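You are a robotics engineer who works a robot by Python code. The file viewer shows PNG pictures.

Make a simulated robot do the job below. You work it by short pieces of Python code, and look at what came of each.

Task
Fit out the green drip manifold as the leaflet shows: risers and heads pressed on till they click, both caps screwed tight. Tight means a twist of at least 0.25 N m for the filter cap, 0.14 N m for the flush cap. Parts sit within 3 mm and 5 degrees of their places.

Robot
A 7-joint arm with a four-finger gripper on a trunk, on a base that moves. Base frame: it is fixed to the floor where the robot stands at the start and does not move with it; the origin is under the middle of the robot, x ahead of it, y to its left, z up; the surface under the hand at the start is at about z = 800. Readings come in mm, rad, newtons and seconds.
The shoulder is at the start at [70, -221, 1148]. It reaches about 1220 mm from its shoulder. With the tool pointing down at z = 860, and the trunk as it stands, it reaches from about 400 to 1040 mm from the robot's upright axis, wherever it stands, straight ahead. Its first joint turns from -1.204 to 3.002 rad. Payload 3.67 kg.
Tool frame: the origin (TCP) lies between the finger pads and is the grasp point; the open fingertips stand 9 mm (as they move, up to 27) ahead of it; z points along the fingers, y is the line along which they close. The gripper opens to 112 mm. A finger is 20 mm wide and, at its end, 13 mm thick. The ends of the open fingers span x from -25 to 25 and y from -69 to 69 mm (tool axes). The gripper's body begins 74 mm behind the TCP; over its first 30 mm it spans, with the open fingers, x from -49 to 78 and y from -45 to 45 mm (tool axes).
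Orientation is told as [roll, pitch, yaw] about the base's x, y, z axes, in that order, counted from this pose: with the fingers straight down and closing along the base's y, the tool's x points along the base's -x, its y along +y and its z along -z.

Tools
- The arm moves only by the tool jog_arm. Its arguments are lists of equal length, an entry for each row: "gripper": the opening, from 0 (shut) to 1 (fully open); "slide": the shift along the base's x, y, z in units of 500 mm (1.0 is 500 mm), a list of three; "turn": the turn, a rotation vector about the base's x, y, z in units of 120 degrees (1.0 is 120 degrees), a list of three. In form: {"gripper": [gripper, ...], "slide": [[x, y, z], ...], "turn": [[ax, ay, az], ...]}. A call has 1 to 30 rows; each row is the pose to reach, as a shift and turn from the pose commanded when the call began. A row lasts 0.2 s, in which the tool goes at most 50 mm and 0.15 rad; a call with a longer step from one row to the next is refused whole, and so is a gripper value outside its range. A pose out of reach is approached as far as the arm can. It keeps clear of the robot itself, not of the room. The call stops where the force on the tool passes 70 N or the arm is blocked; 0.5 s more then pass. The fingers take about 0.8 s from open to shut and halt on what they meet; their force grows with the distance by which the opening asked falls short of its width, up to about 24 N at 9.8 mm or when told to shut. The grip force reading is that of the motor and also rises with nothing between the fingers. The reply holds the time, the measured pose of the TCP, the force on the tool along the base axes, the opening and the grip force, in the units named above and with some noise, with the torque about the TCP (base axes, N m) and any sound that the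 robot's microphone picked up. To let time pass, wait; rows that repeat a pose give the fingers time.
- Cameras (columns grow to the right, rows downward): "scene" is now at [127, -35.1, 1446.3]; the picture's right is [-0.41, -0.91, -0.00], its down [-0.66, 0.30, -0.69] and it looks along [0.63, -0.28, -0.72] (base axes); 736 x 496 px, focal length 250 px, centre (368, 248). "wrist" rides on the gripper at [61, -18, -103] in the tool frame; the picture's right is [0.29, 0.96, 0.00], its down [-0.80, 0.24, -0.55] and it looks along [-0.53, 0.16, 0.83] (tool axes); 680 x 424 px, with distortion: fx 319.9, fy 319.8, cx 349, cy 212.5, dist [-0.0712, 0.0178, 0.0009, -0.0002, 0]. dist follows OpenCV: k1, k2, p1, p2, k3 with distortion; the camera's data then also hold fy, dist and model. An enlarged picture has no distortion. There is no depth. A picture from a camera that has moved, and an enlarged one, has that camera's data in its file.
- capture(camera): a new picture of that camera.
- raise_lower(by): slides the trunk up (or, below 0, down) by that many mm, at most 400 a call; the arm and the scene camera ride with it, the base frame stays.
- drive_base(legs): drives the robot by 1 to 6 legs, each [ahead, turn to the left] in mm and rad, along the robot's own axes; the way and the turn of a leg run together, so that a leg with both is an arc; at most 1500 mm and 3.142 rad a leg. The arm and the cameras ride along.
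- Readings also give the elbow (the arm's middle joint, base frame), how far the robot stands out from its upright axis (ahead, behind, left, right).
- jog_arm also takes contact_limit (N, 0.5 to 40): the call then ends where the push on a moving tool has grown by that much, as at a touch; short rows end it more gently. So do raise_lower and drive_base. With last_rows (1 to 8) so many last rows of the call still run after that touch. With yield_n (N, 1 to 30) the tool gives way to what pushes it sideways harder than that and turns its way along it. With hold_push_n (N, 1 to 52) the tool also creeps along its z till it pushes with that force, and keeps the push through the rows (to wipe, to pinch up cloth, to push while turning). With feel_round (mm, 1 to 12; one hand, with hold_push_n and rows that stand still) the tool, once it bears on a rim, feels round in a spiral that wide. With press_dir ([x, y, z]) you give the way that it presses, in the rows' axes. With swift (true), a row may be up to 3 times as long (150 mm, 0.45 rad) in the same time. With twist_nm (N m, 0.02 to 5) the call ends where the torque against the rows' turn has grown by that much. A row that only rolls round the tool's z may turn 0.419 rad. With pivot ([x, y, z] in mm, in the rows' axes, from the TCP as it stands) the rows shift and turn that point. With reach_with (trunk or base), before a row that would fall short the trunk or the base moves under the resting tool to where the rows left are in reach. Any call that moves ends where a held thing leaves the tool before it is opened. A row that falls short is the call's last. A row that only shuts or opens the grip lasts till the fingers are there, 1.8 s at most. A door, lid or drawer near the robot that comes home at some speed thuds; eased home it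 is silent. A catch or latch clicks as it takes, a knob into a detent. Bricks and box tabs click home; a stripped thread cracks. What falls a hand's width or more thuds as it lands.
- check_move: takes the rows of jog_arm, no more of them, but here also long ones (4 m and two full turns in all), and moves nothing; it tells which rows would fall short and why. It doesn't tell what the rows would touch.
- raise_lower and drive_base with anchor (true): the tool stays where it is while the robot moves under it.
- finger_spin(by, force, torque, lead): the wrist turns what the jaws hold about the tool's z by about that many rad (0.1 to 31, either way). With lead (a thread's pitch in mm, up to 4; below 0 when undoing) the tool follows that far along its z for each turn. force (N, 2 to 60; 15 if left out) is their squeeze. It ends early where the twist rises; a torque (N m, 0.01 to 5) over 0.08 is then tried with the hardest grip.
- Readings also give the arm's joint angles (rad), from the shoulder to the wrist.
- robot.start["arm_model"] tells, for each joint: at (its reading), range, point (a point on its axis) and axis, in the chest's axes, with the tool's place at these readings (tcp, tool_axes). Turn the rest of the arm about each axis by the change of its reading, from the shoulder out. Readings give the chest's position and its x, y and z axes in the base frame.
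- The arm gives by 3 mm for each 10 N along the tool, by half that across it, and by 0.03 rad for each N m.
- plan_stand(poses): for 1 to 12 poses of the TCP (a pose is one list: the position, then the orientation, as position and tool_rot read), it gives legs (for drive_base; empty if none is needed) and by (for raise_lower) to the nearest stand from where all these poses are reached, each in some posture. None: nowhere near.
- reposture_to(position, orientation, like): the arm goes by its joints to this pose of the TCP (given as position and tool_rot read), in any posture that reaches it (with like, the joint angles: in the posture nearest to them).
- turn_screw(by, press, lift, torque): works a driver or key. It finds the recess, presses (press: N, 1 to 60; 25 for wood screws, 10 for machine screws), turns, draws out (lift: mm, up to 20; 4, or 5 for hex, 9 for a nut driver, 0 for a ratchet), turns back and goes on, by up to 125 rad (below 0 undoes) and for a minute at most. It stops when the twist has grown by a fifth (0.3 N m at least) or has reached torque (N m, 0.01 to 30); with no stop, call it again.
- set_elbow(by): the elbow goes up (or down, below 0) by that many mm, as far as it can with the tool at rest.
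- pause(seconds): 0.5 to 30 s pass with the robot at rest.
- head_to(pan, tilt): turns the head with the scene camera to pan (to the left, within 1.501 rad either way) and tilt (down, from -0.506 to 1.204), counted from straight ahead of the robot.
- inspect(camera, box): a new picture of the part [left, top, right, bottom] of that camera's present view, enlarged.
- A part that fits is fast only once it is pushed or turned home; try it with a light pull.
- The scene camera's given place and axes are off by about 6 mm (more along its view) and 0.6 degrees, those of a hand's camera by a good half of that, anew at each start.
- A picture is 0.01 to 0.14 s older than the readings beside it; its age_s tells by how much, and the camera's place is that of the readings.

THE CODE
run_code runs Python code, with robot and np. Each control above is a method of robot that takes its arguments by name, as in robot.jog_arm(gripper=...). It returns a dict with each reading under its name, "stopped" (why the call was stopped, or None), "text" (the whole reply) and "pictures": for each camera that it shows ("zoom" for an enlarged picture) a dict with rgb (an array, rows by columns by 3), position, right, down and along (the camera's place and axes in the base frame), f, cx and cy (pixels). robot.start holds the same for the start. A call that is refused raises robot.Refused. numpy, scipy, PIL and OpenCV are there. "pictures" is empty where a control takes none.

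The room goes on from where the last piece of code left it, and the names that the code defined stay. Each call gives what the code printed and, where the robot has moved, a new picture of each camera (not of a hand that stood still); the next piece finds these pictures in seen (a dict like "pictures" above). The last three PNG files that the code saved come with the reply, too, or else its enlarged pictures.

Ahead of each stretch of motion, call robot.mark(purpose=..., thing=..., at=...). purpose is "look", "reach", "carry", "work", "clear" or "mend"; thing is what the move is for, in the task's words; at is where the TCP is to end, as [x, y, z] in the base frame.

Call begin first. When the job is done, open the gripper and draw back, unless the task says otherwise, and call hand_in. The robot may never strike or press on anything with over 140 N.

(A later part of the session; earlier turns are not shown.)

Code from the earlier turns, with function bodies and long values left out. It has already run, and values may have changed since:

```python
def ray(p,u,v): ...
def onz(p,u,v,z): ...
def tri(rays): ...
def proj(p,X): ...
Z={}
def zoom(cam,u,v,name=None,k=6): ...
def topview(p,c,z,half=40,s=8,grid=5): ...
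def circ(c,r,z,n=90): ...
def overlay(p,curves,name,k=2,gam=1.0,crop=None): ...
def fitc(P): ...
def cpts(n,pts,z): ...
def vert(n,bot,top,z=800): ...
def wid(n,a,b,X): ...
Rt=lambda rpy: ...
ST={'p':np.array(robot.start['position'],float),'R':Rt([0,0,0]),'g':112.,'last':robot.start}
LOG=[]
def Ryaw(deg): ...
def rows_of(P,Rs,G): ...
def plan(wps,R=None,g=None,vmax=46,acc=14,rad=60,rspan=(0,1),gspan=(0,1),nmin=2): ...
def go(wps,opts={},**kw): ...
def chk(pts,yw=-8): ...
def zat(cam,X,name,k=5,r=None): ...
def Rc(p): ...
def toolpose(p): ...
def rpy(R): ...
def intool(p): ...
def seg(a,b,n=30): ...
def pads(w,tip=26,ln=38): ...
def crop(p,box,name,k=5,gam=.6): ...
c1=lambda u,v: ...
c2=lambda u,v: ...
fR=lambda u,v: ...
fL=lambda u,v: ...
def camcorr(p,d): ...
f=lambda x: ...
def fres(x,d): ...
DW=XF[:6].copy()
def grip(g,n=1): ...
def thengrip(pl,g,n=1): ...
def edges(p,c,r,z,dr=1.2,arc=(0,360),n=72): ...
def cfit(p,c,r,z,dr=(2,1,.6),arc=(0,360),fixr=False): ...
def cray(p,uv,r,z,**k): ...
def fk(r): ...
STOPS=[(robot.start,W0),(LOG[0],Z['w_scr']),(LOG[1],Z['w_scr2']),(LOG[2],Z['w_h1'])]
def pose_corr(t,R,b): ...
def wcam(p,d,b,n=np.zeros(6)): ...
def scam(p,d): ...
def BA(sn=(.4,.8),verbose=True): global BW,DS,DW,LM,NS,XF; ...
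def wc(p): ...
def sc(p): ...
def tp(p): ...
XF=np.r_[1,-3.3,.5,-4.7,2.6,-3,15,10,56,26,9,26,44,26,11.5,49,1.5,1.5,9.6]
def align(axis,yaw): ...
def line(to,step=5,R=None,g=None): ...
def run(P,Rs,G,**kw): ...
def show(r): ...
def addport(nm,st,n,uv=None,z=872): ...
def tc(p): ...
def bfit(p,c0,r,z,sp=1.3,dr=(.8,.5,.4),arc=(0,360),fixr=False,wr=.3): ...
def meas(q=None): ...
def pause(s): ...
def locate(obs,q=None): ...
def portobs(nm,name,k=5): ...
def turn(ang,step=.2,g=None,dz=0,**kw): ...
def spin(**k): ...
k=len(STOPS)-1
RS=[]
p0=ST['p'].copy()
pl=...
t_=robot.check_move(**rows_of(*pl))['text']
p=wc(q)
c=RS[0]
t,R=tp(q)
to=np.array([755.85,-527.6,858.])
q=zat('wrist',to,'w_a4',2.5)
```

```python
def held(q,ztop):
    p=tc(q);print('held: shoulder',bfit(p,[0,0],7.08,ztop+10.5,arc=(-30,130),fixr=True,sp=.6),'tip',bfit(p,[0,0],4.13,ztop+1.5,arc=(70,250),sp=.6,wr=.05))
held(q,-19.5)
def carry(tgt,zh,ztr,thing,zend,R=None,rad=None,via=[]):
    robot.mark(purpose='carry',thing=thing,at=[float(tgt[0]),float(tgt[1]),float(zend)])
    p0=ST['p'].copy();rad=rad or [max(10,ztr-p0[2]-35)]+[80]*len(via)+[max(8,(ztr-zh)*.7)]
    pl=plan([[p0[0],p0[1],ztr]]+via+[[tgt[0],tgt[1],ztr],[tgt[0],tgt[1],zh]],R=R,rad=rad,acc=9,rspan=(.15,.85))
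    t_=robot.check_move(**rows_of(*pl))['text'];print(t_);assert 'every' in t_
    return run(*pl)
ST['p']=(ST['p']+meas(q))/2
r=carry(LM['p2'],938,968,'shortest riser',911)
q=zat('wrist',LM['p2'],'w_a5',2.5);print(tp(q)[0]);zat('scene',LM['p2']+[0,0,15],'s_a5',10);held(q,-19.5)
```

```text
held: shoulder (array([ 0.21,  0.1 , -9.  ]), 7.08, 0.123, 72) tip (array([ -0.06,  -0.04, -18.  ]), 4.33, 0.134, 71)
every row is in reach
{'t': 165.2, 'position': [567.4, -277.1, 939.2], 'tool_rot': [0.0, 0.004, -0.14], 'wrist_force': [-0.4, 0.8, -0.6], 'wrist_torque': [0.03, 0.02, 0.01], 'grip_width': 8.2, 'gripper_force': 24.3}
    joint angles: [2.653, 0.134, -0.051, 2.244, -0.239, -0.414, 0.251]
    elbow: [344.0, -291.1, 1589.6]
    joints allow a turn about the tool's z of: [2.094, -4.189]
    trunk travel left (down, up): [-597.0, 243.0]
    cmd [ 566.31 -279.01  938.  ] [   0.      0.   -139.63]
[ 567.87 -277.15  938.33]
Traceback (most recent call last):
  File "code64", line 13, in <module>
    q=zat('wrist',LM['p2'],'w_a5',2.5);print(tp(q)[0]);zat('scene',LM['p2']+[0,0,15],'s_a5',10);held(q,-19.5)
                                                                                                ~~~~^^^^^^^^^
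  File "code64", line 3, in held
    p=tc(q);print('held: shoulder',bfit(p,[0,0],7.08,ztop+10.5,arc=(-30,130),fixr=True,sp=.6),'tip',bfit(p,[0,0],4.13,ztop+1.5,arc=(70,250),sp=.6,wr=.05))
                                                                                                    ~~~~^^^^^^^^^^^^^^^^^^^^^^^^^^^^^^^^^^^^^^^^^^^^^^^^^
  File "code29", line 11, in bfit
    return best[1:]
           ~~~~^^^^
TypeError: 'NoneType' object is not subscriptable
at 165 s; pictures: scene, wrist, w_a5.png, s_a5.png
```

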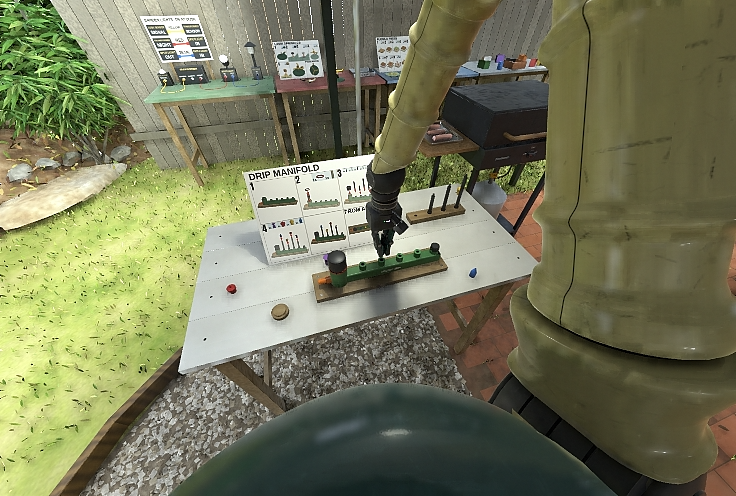

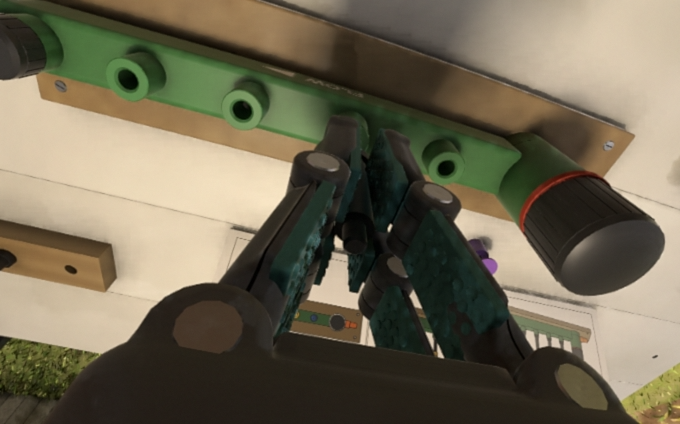

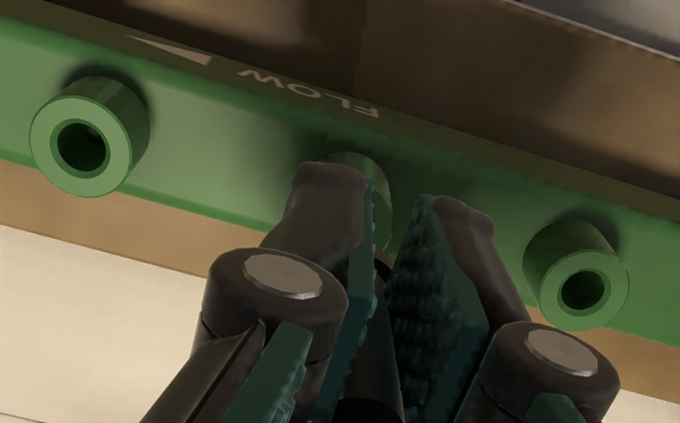

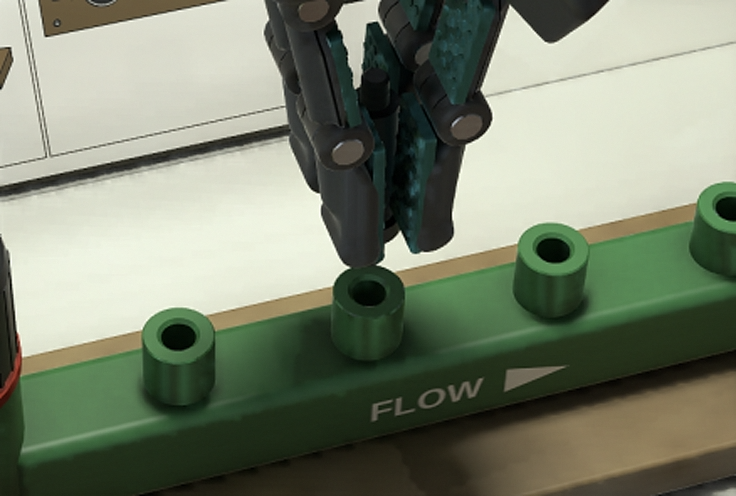

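```python
t,R,n=locate([portobs(k,'t'+k) for k in('p1','p3','p4')])
print('tip',t+R@[0,0,52],'port',LM['p2'])
p=sc(Z['s_a5'])
overlay(p,[circ([0,0],9.6,39.5,50)@R.T+t,circ([0,0],5,52,30)@R.T+t,circ([0,0],4.1,-18,30)@R.T+t,circ(LM['p2'],6.42,871.7,40)],'o1',gam=.45,k=4,crop=(280,50,480,340))
```

```text
p1 tp1 (array([ 574.43, -219.37,  871.68]), np.float64(6.414968068847557), 0.01491188523419984, 72)
p3 tp3 (array([ 558.38, -337.78,  871.68]), np.float64(6.4162874426990895), 0.01762248385155063, 72)
p4 tp4 (array([ 550.37, -396.99,  871.68]), np.float64(6.407637638841989), 0.019714411453656044, 72)
loc [ 567.55 -277.69  938.95] [  -0.02    2.76 -139.37] cost 2.6
tip [ 567.41 -277.67  886.95] port [ 566.31 -279.01  871.68]
at 165 s; pictures: tp3.png, tp4.png, o1.png
```

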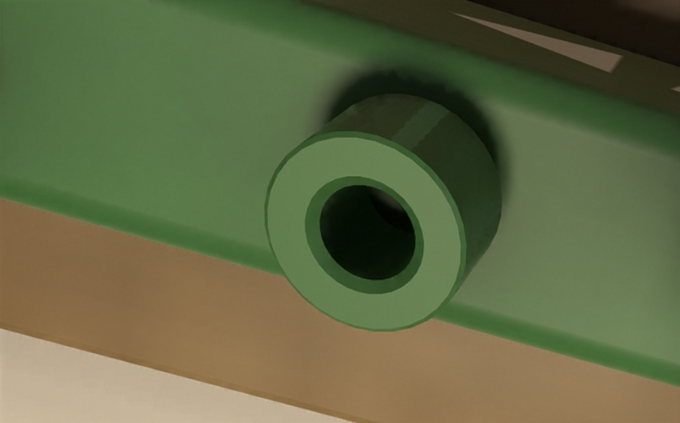

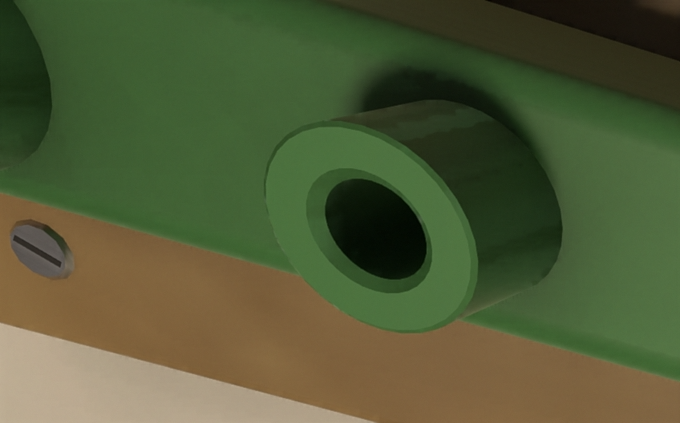

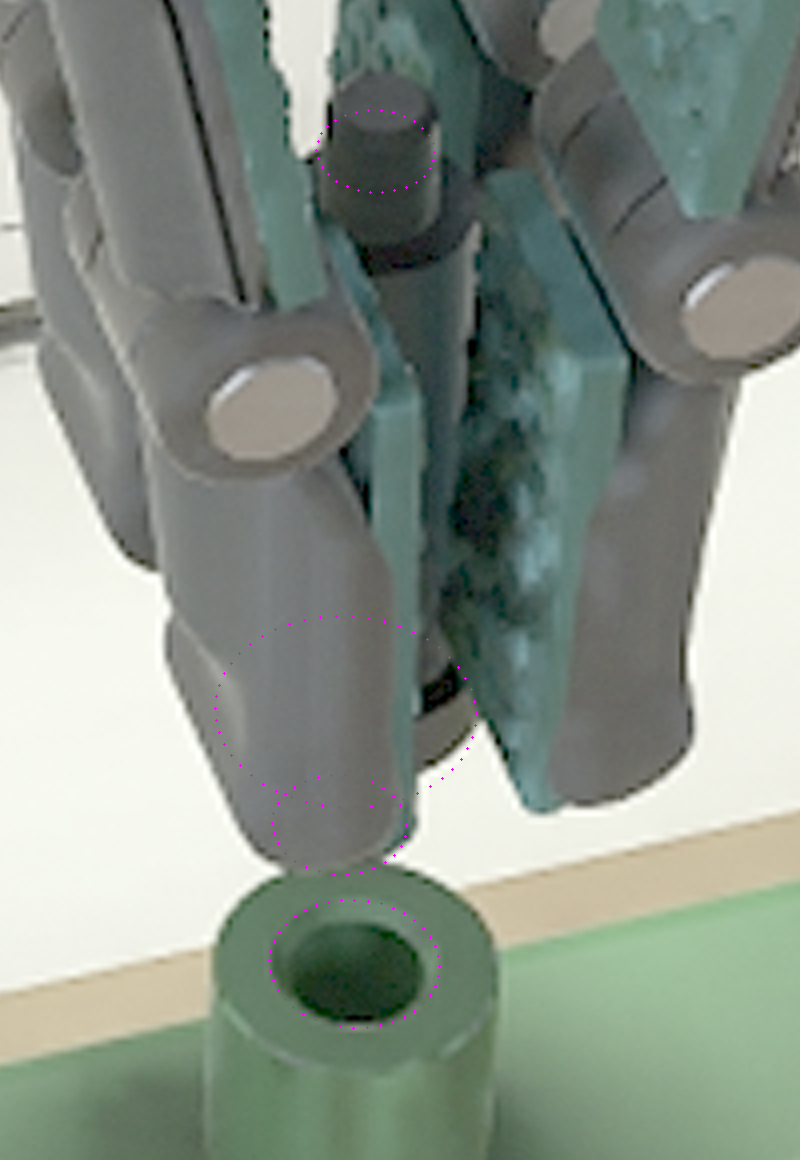

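```python
def pins(w):
    dy=w/2+12.9-28;dz=np.sqrt(54.5**2-dy**2);return np.array([[26.2,s*(w/2+12.9),-77+dz] for s in(1,-1)])
s_=zat('scene',LM['p2']+[0,0,30],'s_a6',10);p=sc(s_)
print(s_['age_s'],s_['position'],Z['s_a5']['position'],Z['s_m1']['position'],XF[6:])
print(pins(8.2),proj(sc(Z['s_a5']),pins(8.2)@R.T+t),'seen',(280+272/4,50+408/4),(280+750/4,50+302/4))
q=zat('wrist',t,'w_a6',4);held(q,-19.5);print(q['age_s'])
overlay(tc(q),[circ([0,0],7.08,-9),circ([0,0],4.13,-18),circ([0,0],9.6,35)],'o1',gam=.4)
t1,R1=pose_corr(*toolpose(Z['w_h1']),BW+NS[3]);print(proj(sc(Z['s_h1']),pins(23.6)@R1.T+t1),'seen',(270+87/4,90+196/4),(270+645/4,90+83/4))
```

```text
0.048 [ 126.9  -35.1 1447.2] [ 126.9  -35.1 1447.2] [ 127.   -35.1 1446.3] [15.15  9.95 56.7  26.16  9.08 25.84 44.57 26.35 11.43 48.63  1.65  1.71  9.63]
[[ 26.2   17.   -23.62]
 [ 26.2  -17.   -23.62]] [[345.75 150.1 ]
 [464.78 124.44]] seen (348.0, 152.0) (467.5, 125.5)
held: shoulder (array([ 0.95, -0.22, -9.  ]), 7.08, 0.16, 72) tip (array([ -0.04,  -0.14, -18.  ]), 4.42, 0.136, 70)
0.033
[[289.73 136.97]
 [430.25 108.35]] seen (291.75, 139.0) (431.25, 110.75)
at 165 s; pictures: s_a6.png, w_a6.png, o1.png
```

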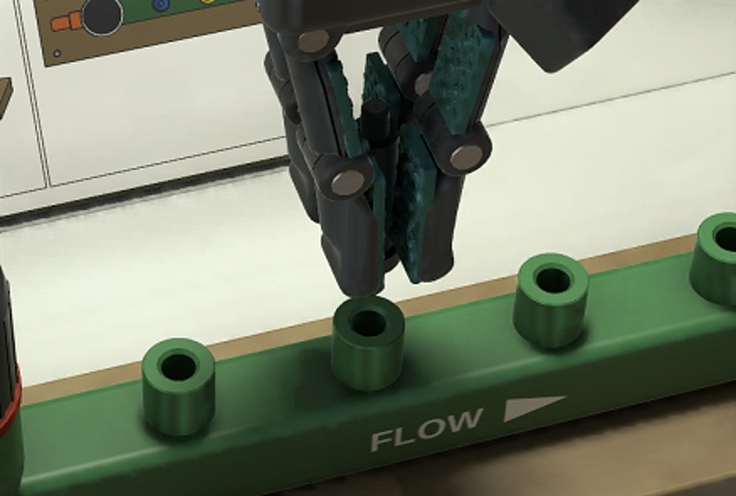

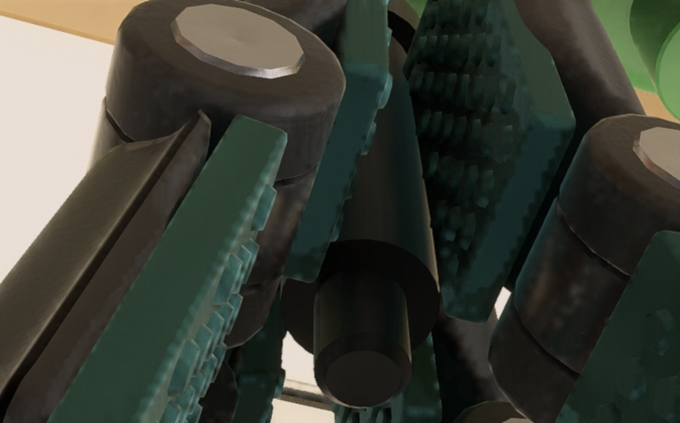

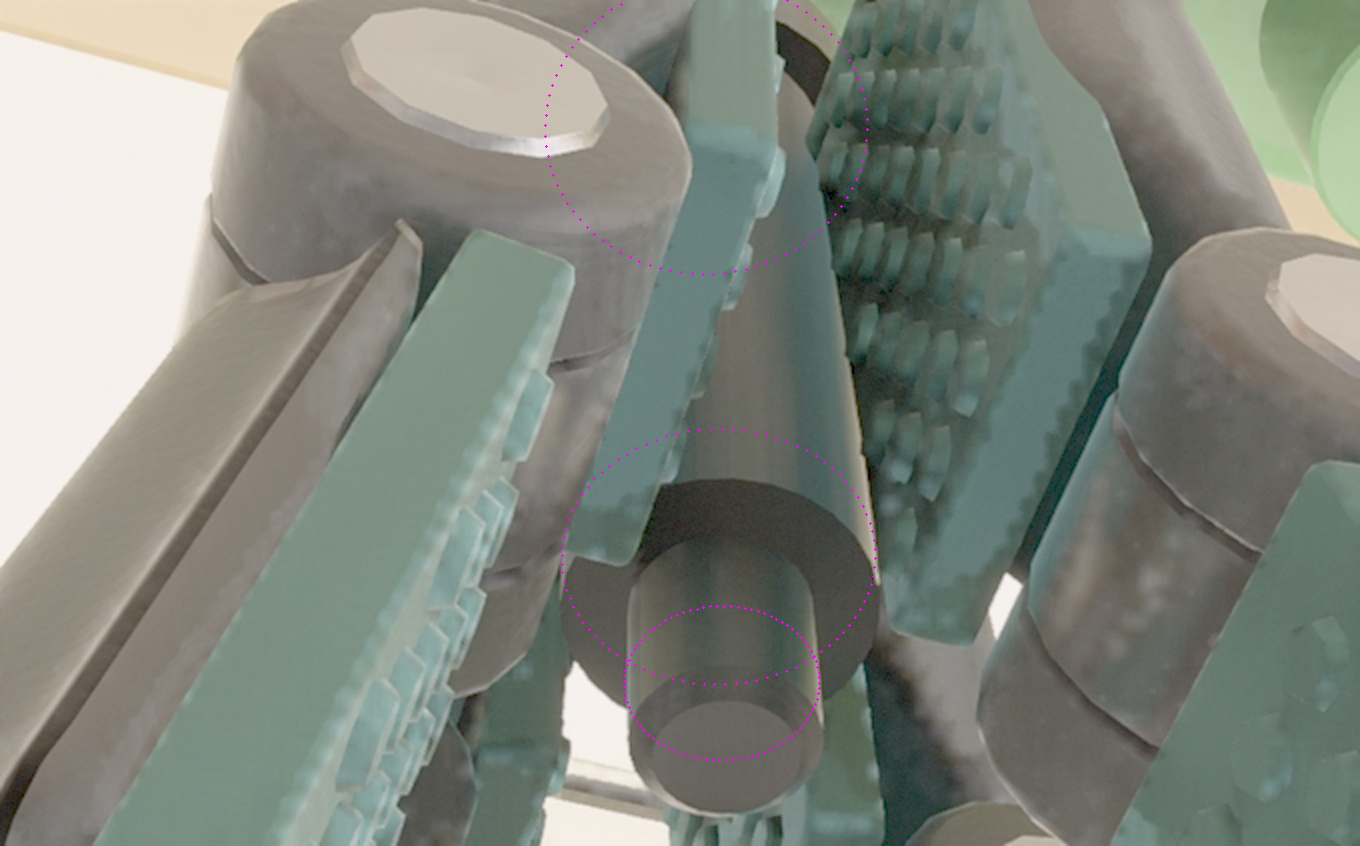

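```python
X,e=tri([ray(wcam(q,DW,BW,n),363,376),ray(sc(Z['s_a5']),280+381/4-2,50+103/4-1.5)]);Xt=R.T@(X-t);print(Xt,e);held(q,-23)
if np.hypot(*Xt[:2])<1.2:
    ST['p']=t.copy();d=(LM['p2']-(t+R@[0,0,48]))[:2];c=t[:2]+d*.85
    P=[np.r_[c,z] for z in (934,928,924,920,916,912,908)]
    r=run(P,[ST['R']]*len(P),[0]*len(P),contact_limit=6)
    t,R,n=locate([portobs(k,'t'+k) for k in('p3','p4')]);zat('scene',LM['p2']+[0,0,15],'s_a7',10)
```

```text
[ -0.05   0.14 -22.74] [0.23894739501138265, 0.2389473950113126]
held: shoulder (array([ -0.23,   0.06, -12.5 ]), 7.08, 0.03, 72) tip (array([  0.05,   0.1 , -21.5 ]), 4.08, 0.06, 72)
{'t': 167.5, 'position': [565.5, -278.2, 909.8], 'tool_rot': [0.002, -0.006, -0.14], 'wrist_force': [3.3, -0.9, 0.9], 'wrist_torque': [0.0, -0.08, 0.01], 'grip_width': 8.2, 'gripper_force': 24.3}
    joint angles: [2.597, 0.129, -0.058, 2.253, -0.243, -0.339, 0.253]
    elbow: [368.9, -290.7, 1573.2]
    joints allow a turn about the tool's z of: [2.443, -4.189]
    trunk travel left (down, up): [-597.0, 243.0]
    stopped in row 7: the force on the tool changed by as much as was asked; the commanded pose now lies on the row's line, as far along as the tool got
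    cmd [ 566.61 -278.83  909.8 ] [   0.      0.   -139.63]
p3 tp3 (array([ 557.7 , -337.37,  871.68]), np.float64(6.4070362970304044), 0.15154327848694482, 69)
p4 tp4 (array([ 551.09, -396.5 ,  871.68]), np.float64(6.338141320623396), 0.07519853517385844, 72)
loc [ 566.46 -277.63  911.62] [   1.46   -7.5  -142.74] cost 58.9
at 168 s; pictures: scene, wrist, tp3.png, tp4.png, s_a7.png
```

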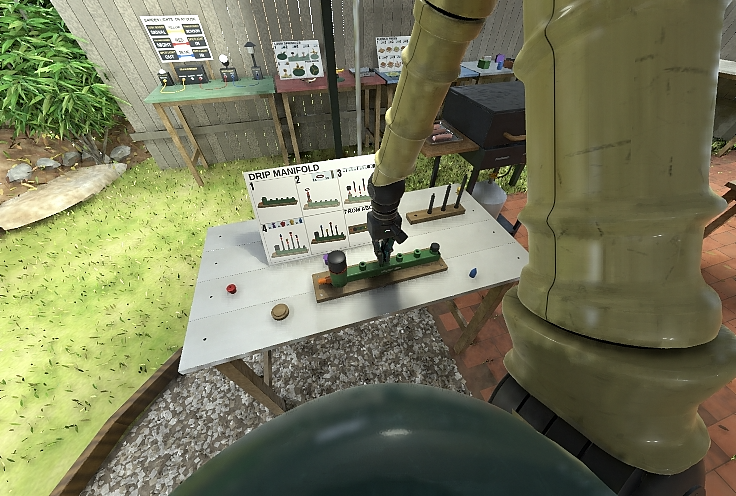

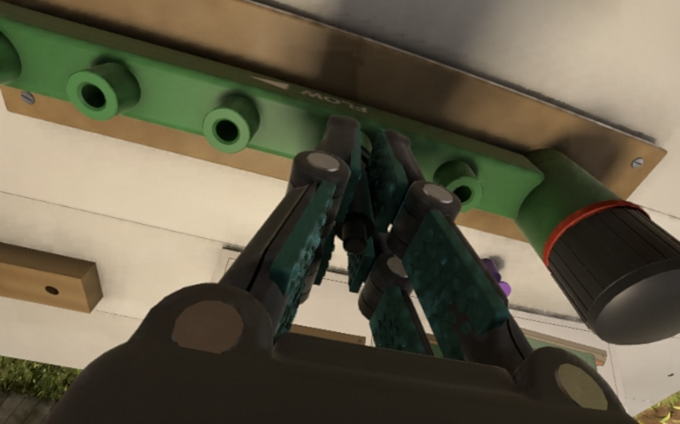

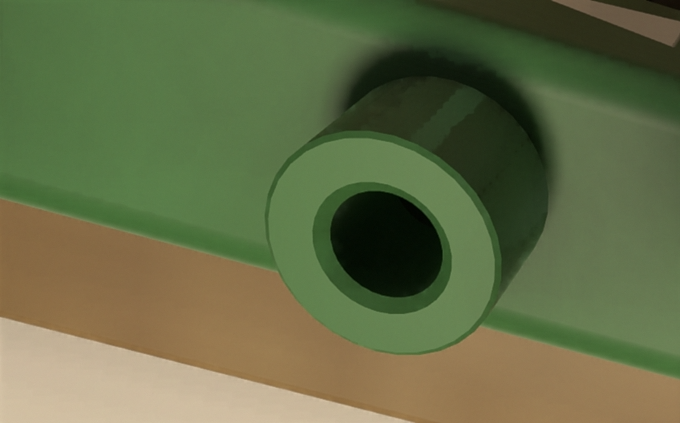

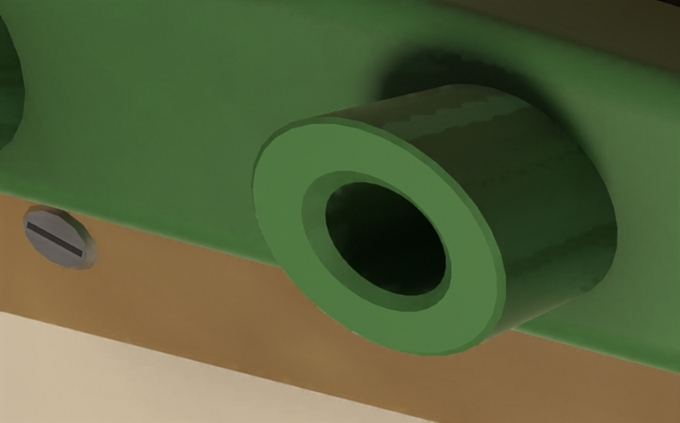

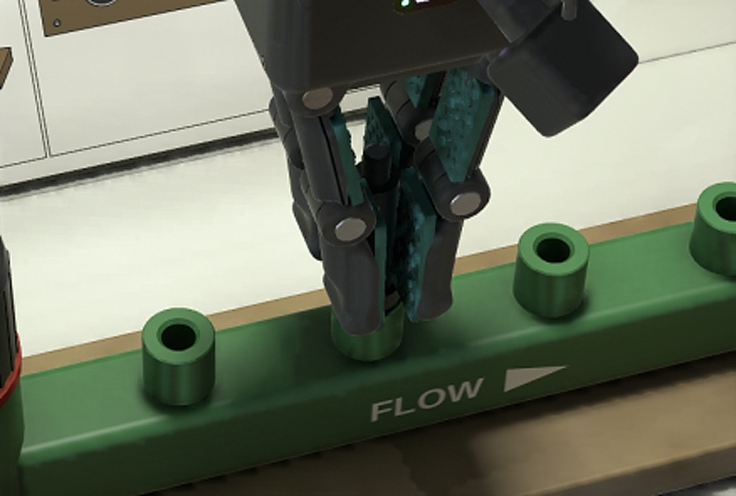

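```python
robot.mark(purpose='work',thing='shortest riser',at=[566.3,-279,908])
c=ST['p']+[.6,-.2,0]
P=[c+[0,0,-d] for d in (2,4,6,8,9,9)]
r=run(P,[ST['R']]*len(P),[0]*len(P));print(meas())
q=zat('wrist',meas(),'w_a6',4);held(q,-23)
```

```text
{'t': 168.8, 'position': [566.2, -279.0, 907.9], 'tool_rot': [0.004, -0.006, -0.14], 'wrist_force': [5.4, -0.3, 20.3], 'wrist_torque': [0.14, -0.01, 0.01], 'grip_width': 8.2, 'gripper_force': 24.5}
    joint angles: [2.592, 0.131, -0.058, 2.248, -0.243, -0.339, 0.25]
    elbow: [370.9, -291.8, 1569.5]
    joints allow a turn about the tool's z of: [2.443, -4.189]
    trunk travel left (down, up): [-597.0, 243.0]
    heard: snap
    cmd [ 567.21 -279.03  900.8 ] [   0.      0.   -139.63]
[ 566.24 -279.03  908.63]
held: shoulder (array([ -0.22,  -0.06, -12.5 ]), 7.08, 0.021, 72) tip (array([  0.  ,  -0.06, -21.5 ]), 4.06, 0.062, 72)
at 169 s; pictures: scene, wrist, w_a6.png
```

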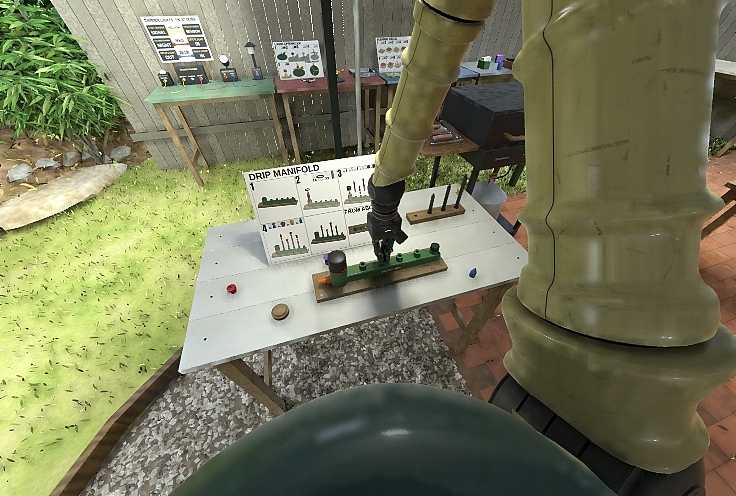

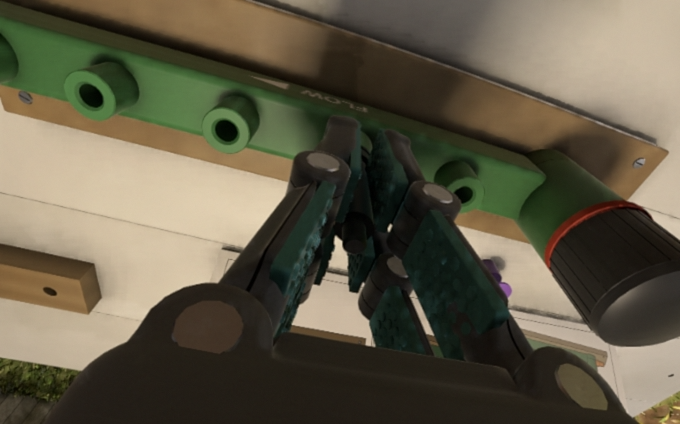

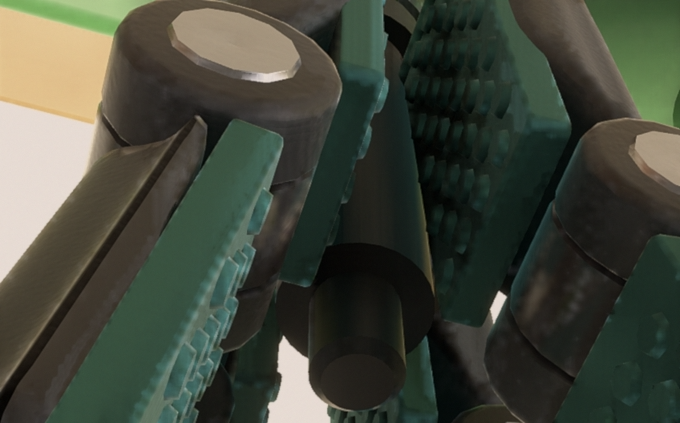

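```python
def pull(newton=5):
    fz=ST['last']['wrist_force'][2];d=(fz+newton)*.34;c=ST['p'].copy();z0=meas()[2]
    r=run([c+[0,0,d*.6],c+[0,0,d]],[ST['R']]*2,[ST['g']]*2);print('rose',meas()[2]-z0);return r
r=pull(6)
```

```text
{'t': 169.4, 'position': [566.2, -279.0, 907.9], 'tool_rot': [0.002, -0.006, -0.138], 'wrist_force': [5.5, 1.5, -3.1], 'wrist_torque': [0.1, -0.09, 0.04], 'grip_width': 8.2, 'gripper_force': 23.3}
    joint angles: [2.595, 0.131, -0.058, 2.251, -0.243, -0.34, 0.25]
    elbow: [368.4, -292.7, 1569.8]
    joints allow a turn about the tool's z of: [2.443, -4.189]
    trunk travel left (down, up): [-597.0, 243.0]
    cmd [ 567.21 -279.03  909.74] [   0.      0.   -139.63]
rose -0.030732668896234827
at 169 s; pictures: scene, wrist
```

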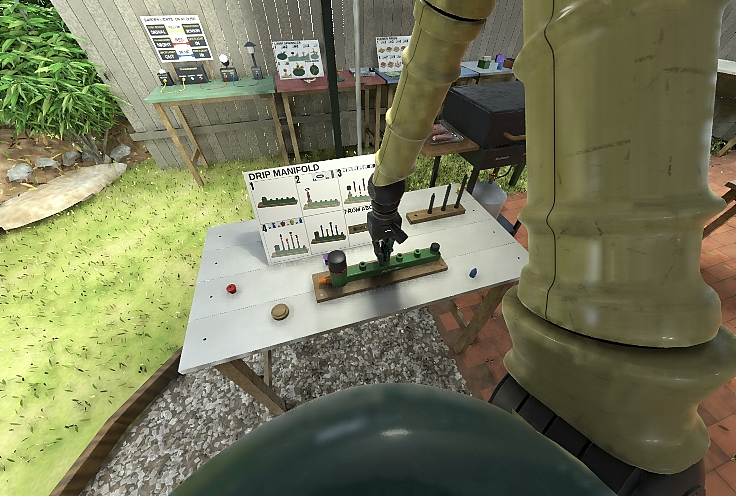

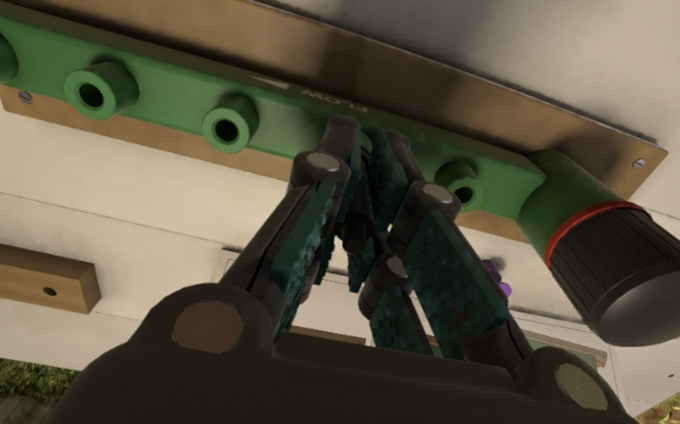

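```python
def release_to(thing,nxt,tgt,ztr,g=32,g2=None,R=None,rad=None,via=[],up=None,rspan=(.15,.8),zend=None):
    p0=ST['p'].copy();m=meas()
    robot.mark(purpose='clear',thing=thing,at=[float(p0[0]),float(p0[1]),float(p0[2]+ (up or 40))])
    U=np.array([0,.2,.55,1])*(up or 40)
    run([p0+[0,0,u] for u in U],[ST['R']]*4,[g]*4)
    ST['p']=(ST['p']+meas())/2;p0=ST['p'].copy()
    robot.mark(purpose='reach',thing=nxt,at=[float(tgt[0]),float(tgt[1]),float(zend or tgt[2])])
    pl=plan([[p0[0],p0[1],ztr]]+via+[[tgt[0],tgt[1],ztr],list(tgt)],R=Ryaw(-8) if R is None else R,g=g2 or g,rad=rad,acc=10,rspan=rspan,gspan=(.2,.6))
    t_=robot.check_move(**rows_of(*pl))['text'];print(t_);assert 'every' in t_
    return run(*pl)
def see_riser(top):
    q=zat('wrist',top-[0,0,10],'w_r',3.5);m=meas(q);zt=m[2]-top[2];p=tc(q);t,R=tp(q);c0=(R.T@(top-m))[:2]
    a=bfit(p,c0,7.08,zt+10.3,arc=(-130,130),wr=.1);b=bfit(p,a[0],4.1,zt+1.3,arc=(70,250),wr=.1,sp=.6);print(zt,c0,a,b)
    overlay(p,[circ(a[0],a[1],a[0][2]),circ(b[0],b[1],b[0][2])],'o1',gam=.45,k=1);return a[0]
r=release_to('shortest riser','second-shortest riser',[747.8,-587.5,888],985,up=55,rad=[18,35])
c=see_riser(RS[1]);zat('scene',LM['p2']+[0,0,25],'s_b1',10);
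```

```text
{'t': 171.9, 'position': [567.0, -280.0, 963.9], 'tool_rot': [0.002, -0.006, -0.138], 'wrist_force': [0.1, 0.2, -0.2], 'wrist_torque': [-0.03, 0.0, 0.01], 'grip_width': 31.6, 'gripper_force': 0.0}
    joint angles: [2.709, 0.14, -0.056, 2.25, -0.23, -0.454, 0.236]
    elbow: [320.0, -295.1, 1603.4]
    joints allow a turn about the tool's z of: [2.094, -4.189]
    trunk travel left (down, up): [-597.0, 243.0]
    cmd [ 567.21 -279.03  964.74] [   0.      0.   -139.63]
every row is in reach
{'t': 175.4, 'position': [745.6, -584.7, 889.5], 'tool_rot': [-0.005, -0.002, -0.137], 'wrist_force': [-0.2, 0.4, -0.5], 'wrist_torque': [0.0, -0.03, 0.01], 'grip_width': 31.6, 'gripper_force': 0.0}
    joint angles: [2.36, 0.518, -0.182, 1.545, -0.339, -0.735, -0.112]
    elbow: [409.8, -485.2, 1444.9]
    joints allow a turn about the tool's z of: [4.014, -3.316]
    trunk travel left (down, up): [-597.0, 243.0]
    cmd [ 747.8 -587.5  888. ] [   0.      0.   -139.63]
-20.891902066051216 [-2.34 -2.59] (array([ -1.31,  -0.28, -10.59]), 7.16, 0.024, 72) (array([ -1.45,  -0.28, -19.59]), 4.1, 0.02, 72)
at 175 s; pictures: scene, wrist, w_r.png, o1.png, s_b1.png
```

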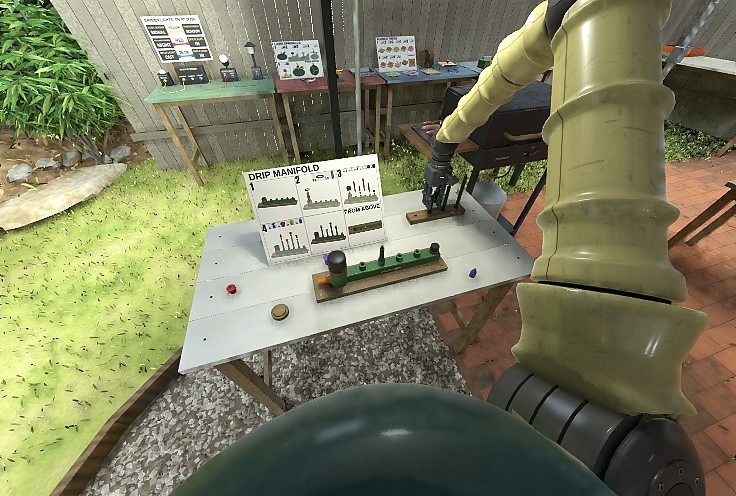

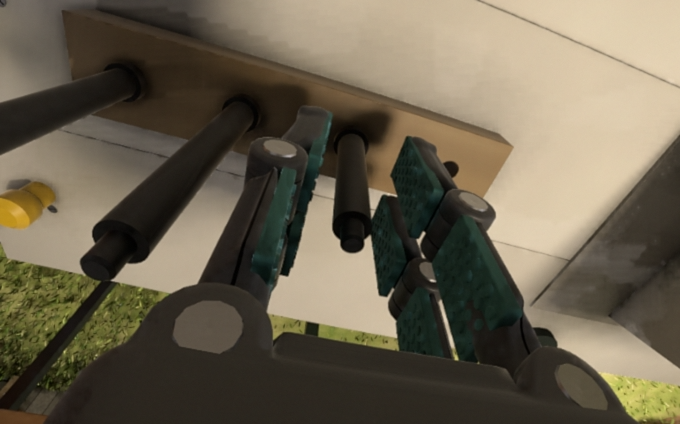

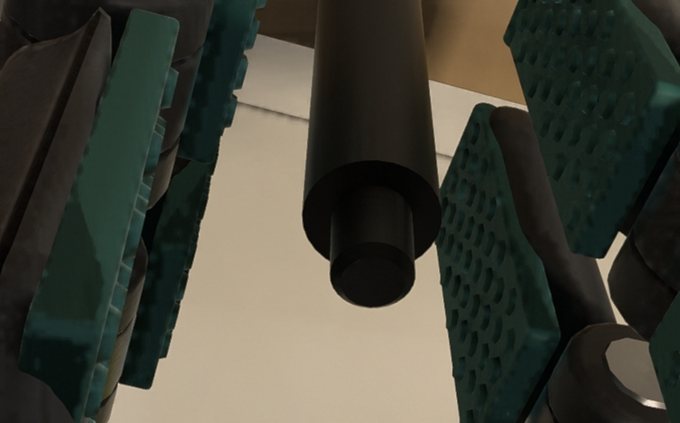

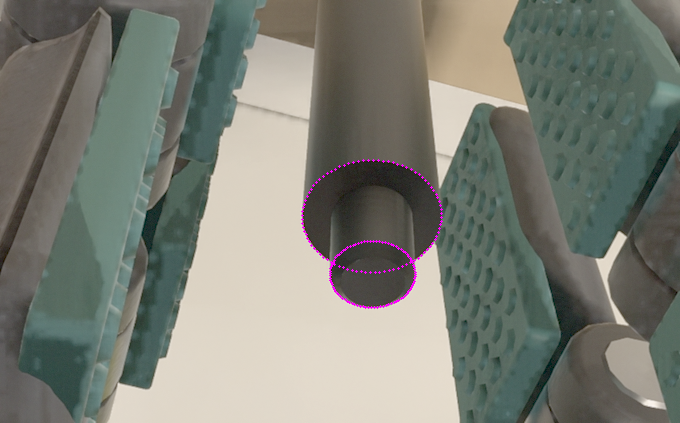

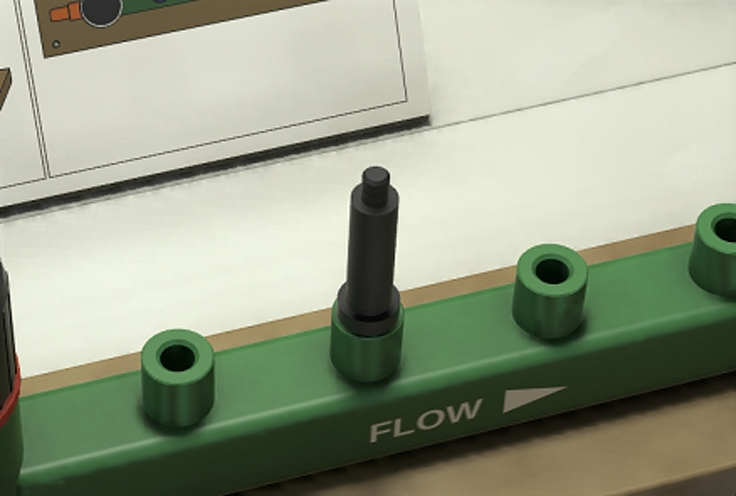

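```python
zat('wrist',[828,-800,815],'w_yel',6)
def grab(c,g=0):
    to=ST['p']+ST['R']@np.r_[np.array(c[:2])*.85,0]
    r=run([to,to,to],[ST['R']]*3,[ST['g']-4,g,g]);ST['p']=(ST['p']+meas())/2;return r
def hold_z(guess=-23):
    q=zat('wrist',meas()+[0,0,10],'w_hz',4);p=tc(q);best=None
    for zt in np.arange(guess-5,guess+5.1,1):
        try:c,rr,e,k=cfit(p,[0,0],7.08,zt+10.3,dr=(.6,.4),arc=(-30,130),fixr=True)
        except Exception:continue
        sco=e+.05*np.hypot(*c[:2])
        if best is None or sco<best[0]:best=(sco,zt,c,e)
    print('held top z',best[1:]);return best[1]
r=grab(c)
if 6<r['grip_width']<12:
    zt=hold_z()
    r=carry(LM['p4'],960,985,'second-shortest riser',938,rad=[55,18])
    zt=hold_z();t,R,n=locate([portobs('p3','tp3')]);print('tip',t+R@[0,0,79],LM['p4'])
    p=sc(zat('scene',LM['p4']+[0,0,25],'s_b2',10))
    overlay(p,[circ([0,0],9.6,zt+89,50)@R.T+t,circ([0,0],5,zt+101,30)@R.T+t,circ(LM['p4'],6.42,871.7,40)],'o1',gam=.45,k=4,crop=(280,130,480,340))
```

```text
{'t': 176.2, 'position': [748.2, -587.4, 887.7], 'tool_rot': [-0.004, -0.002, -0.137], 'wrist_force': [-0.4, -0.1, -0.5], 'wrist_torque': [0.02, -0.01, -0.01], 'grip_width': 9.1, 'gripper_force': 23.8}
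    mean force: [-0.44, -0.3, -0.12]
    joint angles: [2.358, 0.52, -0.18, 1.539, -0.339, -0.738, -0.113]
    elbow: [411.2, -486.9, 1442.6]
    joints allow a turn about the tool's z of: [4.014, -3.316]
    trunk travel left (down, up): [-597.0, 243.0]
    cmd [ 748.87 -587.89  888.  ] [   0.      0.   -139.63]
held top z (np.float64(-25.0), array([ -0.14,  -0.27, -14.7 ]), 0.04298897351761477)
every row is in reach
{'t': 179.3, 'position': [546.4, -399.7, 962.9], 'tool_rot': [-0.004, -0.002, -0.137], 'wrist_force': [-0.1, -0.7, 0.2], 'wrist_torque': [0.0, -0.03, -0.02], 'grip_width': 8.6, 'gripper_force': 23.6}
    joint angles: [2.745, 0.281, -0.253, 2.224, -0.342, -0.48, 0.098]
    elbow: [294.9, -375.0, 1593.2]
    joints allow a turn about the tool's z of: [2.967, -3.84]
    trunk travel left (down, up): [-597.0, 243.0]
    cmd [ 550.06 -397.83  960.  ] [   0.      0.   -139.63]
held top z (np.float64(-24.0), array([ -0.68,  -0.07, -13.7 ]), 0.023839953676088488)
p3 tp3 (array([ 557.29, -338.97,  871.68]), np.float64(6.4196206643025775), 0.01829754299743991, 72)
loc [ 547.28 -400.15  962.93] [  -2.6    -1.73 -137.28] cost 2.5
tip [ 547.38 -400.37  883.93] [ 550.06 -397.83  871.68]
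at 179 s; pictures: scene, wrist, tp3.png, s_b2.png, o1.png
```

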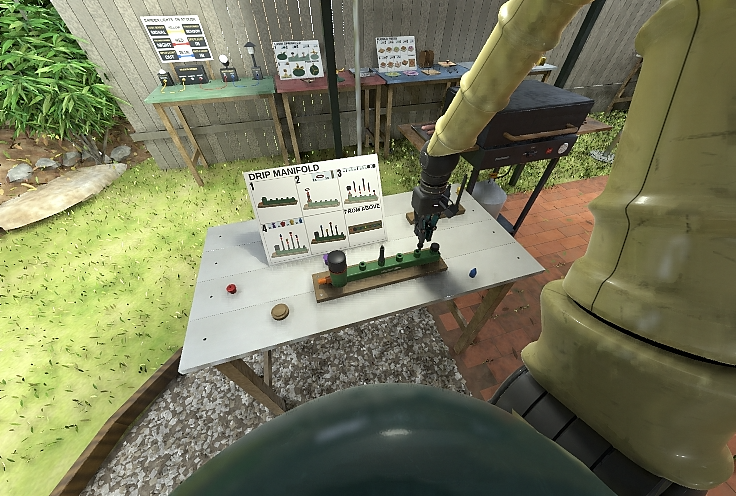

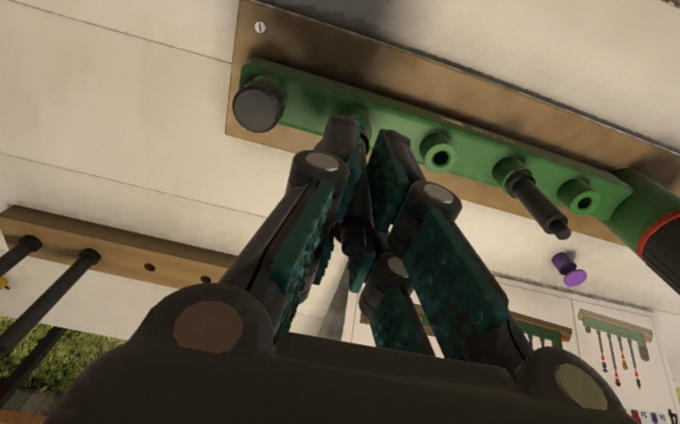

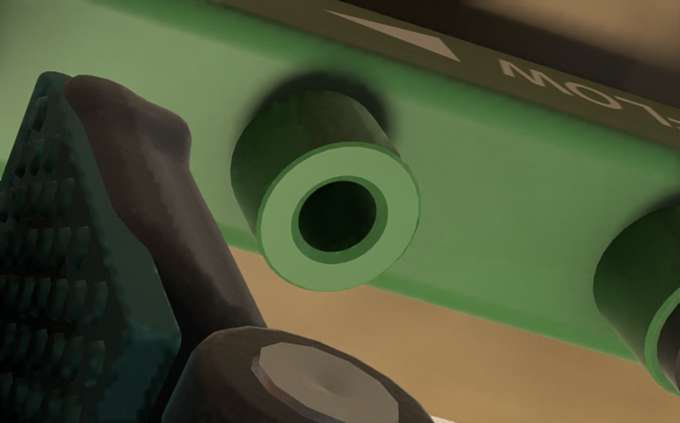

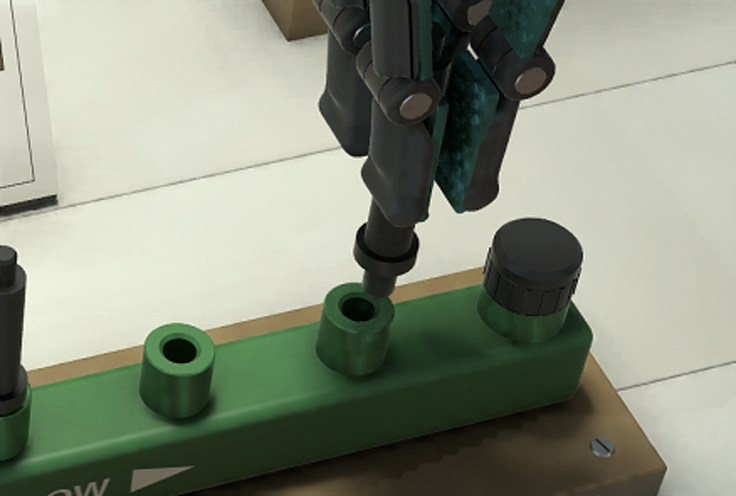

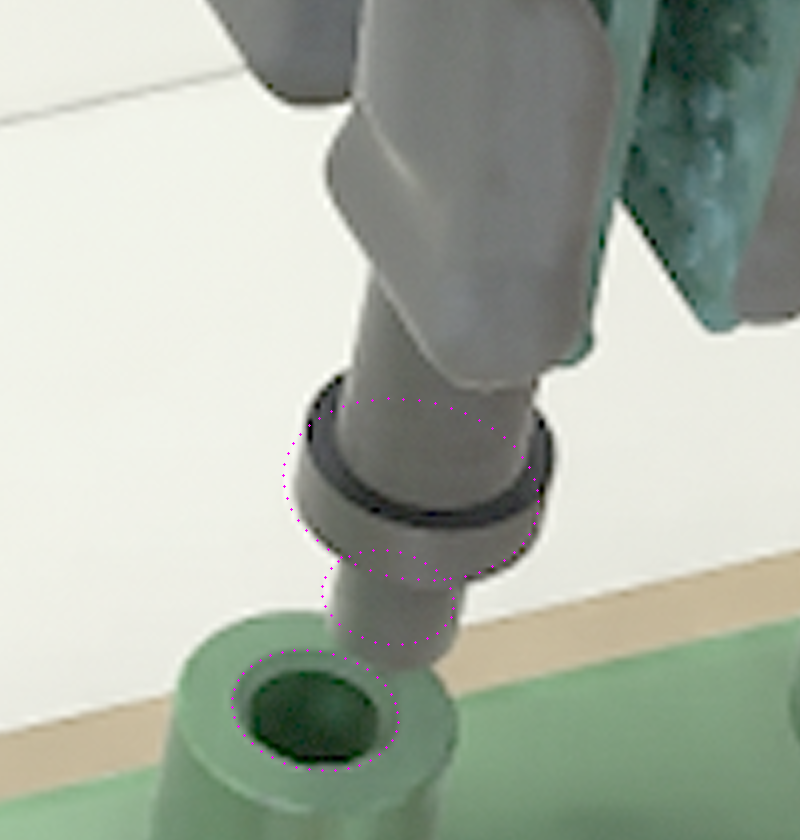

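```python
def insert(tip,port,zs,cl=7):
    d=(port-tip)[:2];L=np.linalg.norm(d);c=ST['p'][:2]+d*max(.6,(L-.6)/L)
    P=[np.r_[c,z] for z in zs]
    r=run(P,[ST['R']]*len(P),[ST['g']]*len(P),contact_limit=cl);print('meas',meas());return r
def press(depth=9,sh=(0,0)):
    c=ST['p']+[sh[0],sh[1],0]
    P=[c+[0,0,-d] for d in np.linspace(0,depth,5)[1:]]
    r=run(P,[ST['R']]*len(P),[ST['g']]*len(P));print('meas',meas());return r
ST['p']=t.copy()
r=insert(np.array([547.0,-400.8,0]),LM['p4'],(960,955,950,945,940,936,933))
zat('scene',LM['p4']+[0,0,25],'s_b2',10);
```

```text
{'t': 180.6, 'position': [551.9, -396.6, 950.4], 'tool_rot': [-0.005, -0.002, -0.137], 'wrist_force': [-0.5, 0.2, 0.2], 'wrist_torque': [-0.07, 0.07, 0.01], 'grip_width': 8.6, 'gripper_force': 24.0}
    joint angles: [2.714, 0.278, -0.243, 2.217, -0.339, -0.459, 0.103]
    elbow: [307.9, -374.0, 1587.0]
    joints allow a turn about the tool's z of: [2.967, -3.84]
    trunk travel left (down, up): [-597.0, 243.0]
    stopped in row 4: the force on the tool changed by as much as was asked; the commanded pose now lies on the row's line, as far along as the tool got
    cmd [ 549.9 -397.6  950.4] [   0.      0.   -139.63]
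meas [ 552.73 -397.52  950.51]
at 181 s; pictures: scene, wrist, s_b2.png
```

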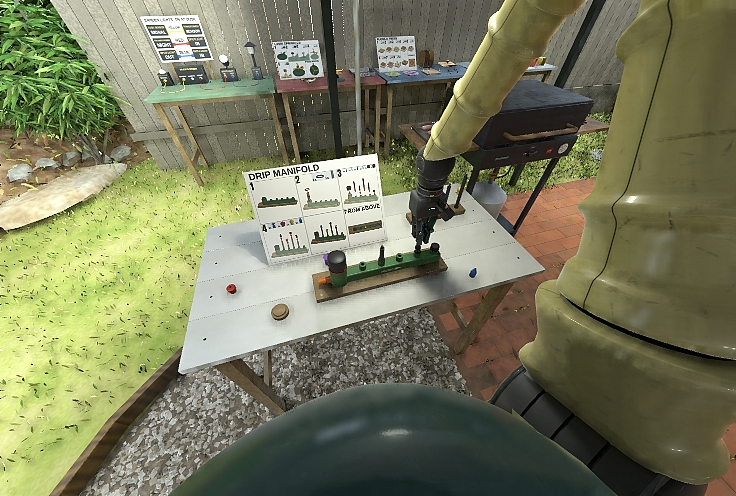

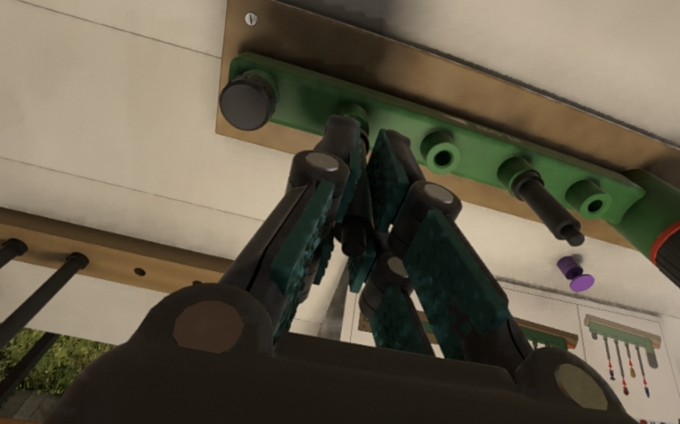

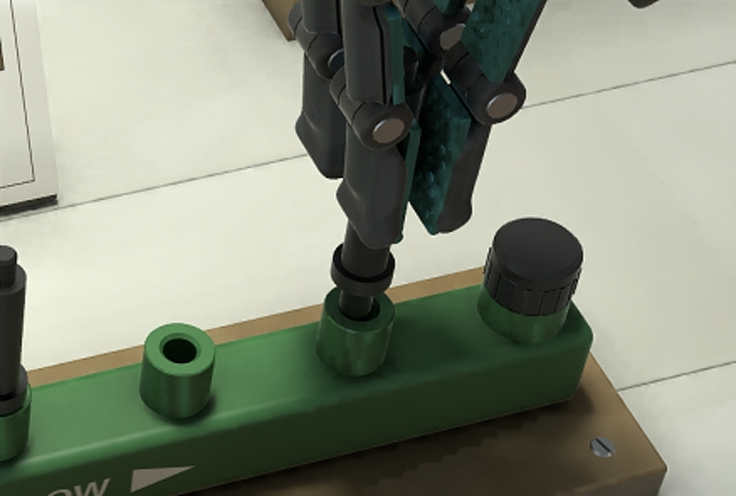

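```python
t,R,n=locate([portobs('p3','tp3'),portobs('p1','tp1')]);print('tip',t+R@[0,0,80],LM['p4'])
p=sc(Z['s_b2'])
overlay(p,[circ([0,0],9.6,zt+89,50)@R.T+t,circ([0,0],5,zt+104,30)@R.T+t,circ(LM['p4'],6.42,871.7,40)],'o1',gam=.45,k=4,crop=(280,160,480,370))
```

```text
p3 tp3 (array([ 557.29, -340.06,  871.68]), np.float64(6.46940060308313), 0.1733789424274086, 69)
p1 tp1 (array([ 575.4 , -221.59,  871.68]), np.float64(6.3929786459592695), 0.03997402427501617, 72)
loc [ 553.49 -397.26  951.64] [  -4.97   -0.76 -134.7 ] cost 46.6
tip [ 553.49 -397.66  871.64] [ 550.06 -397.83  871.68]
at 181 s; pictures: tp3.png, tp1.png, o1.png
```

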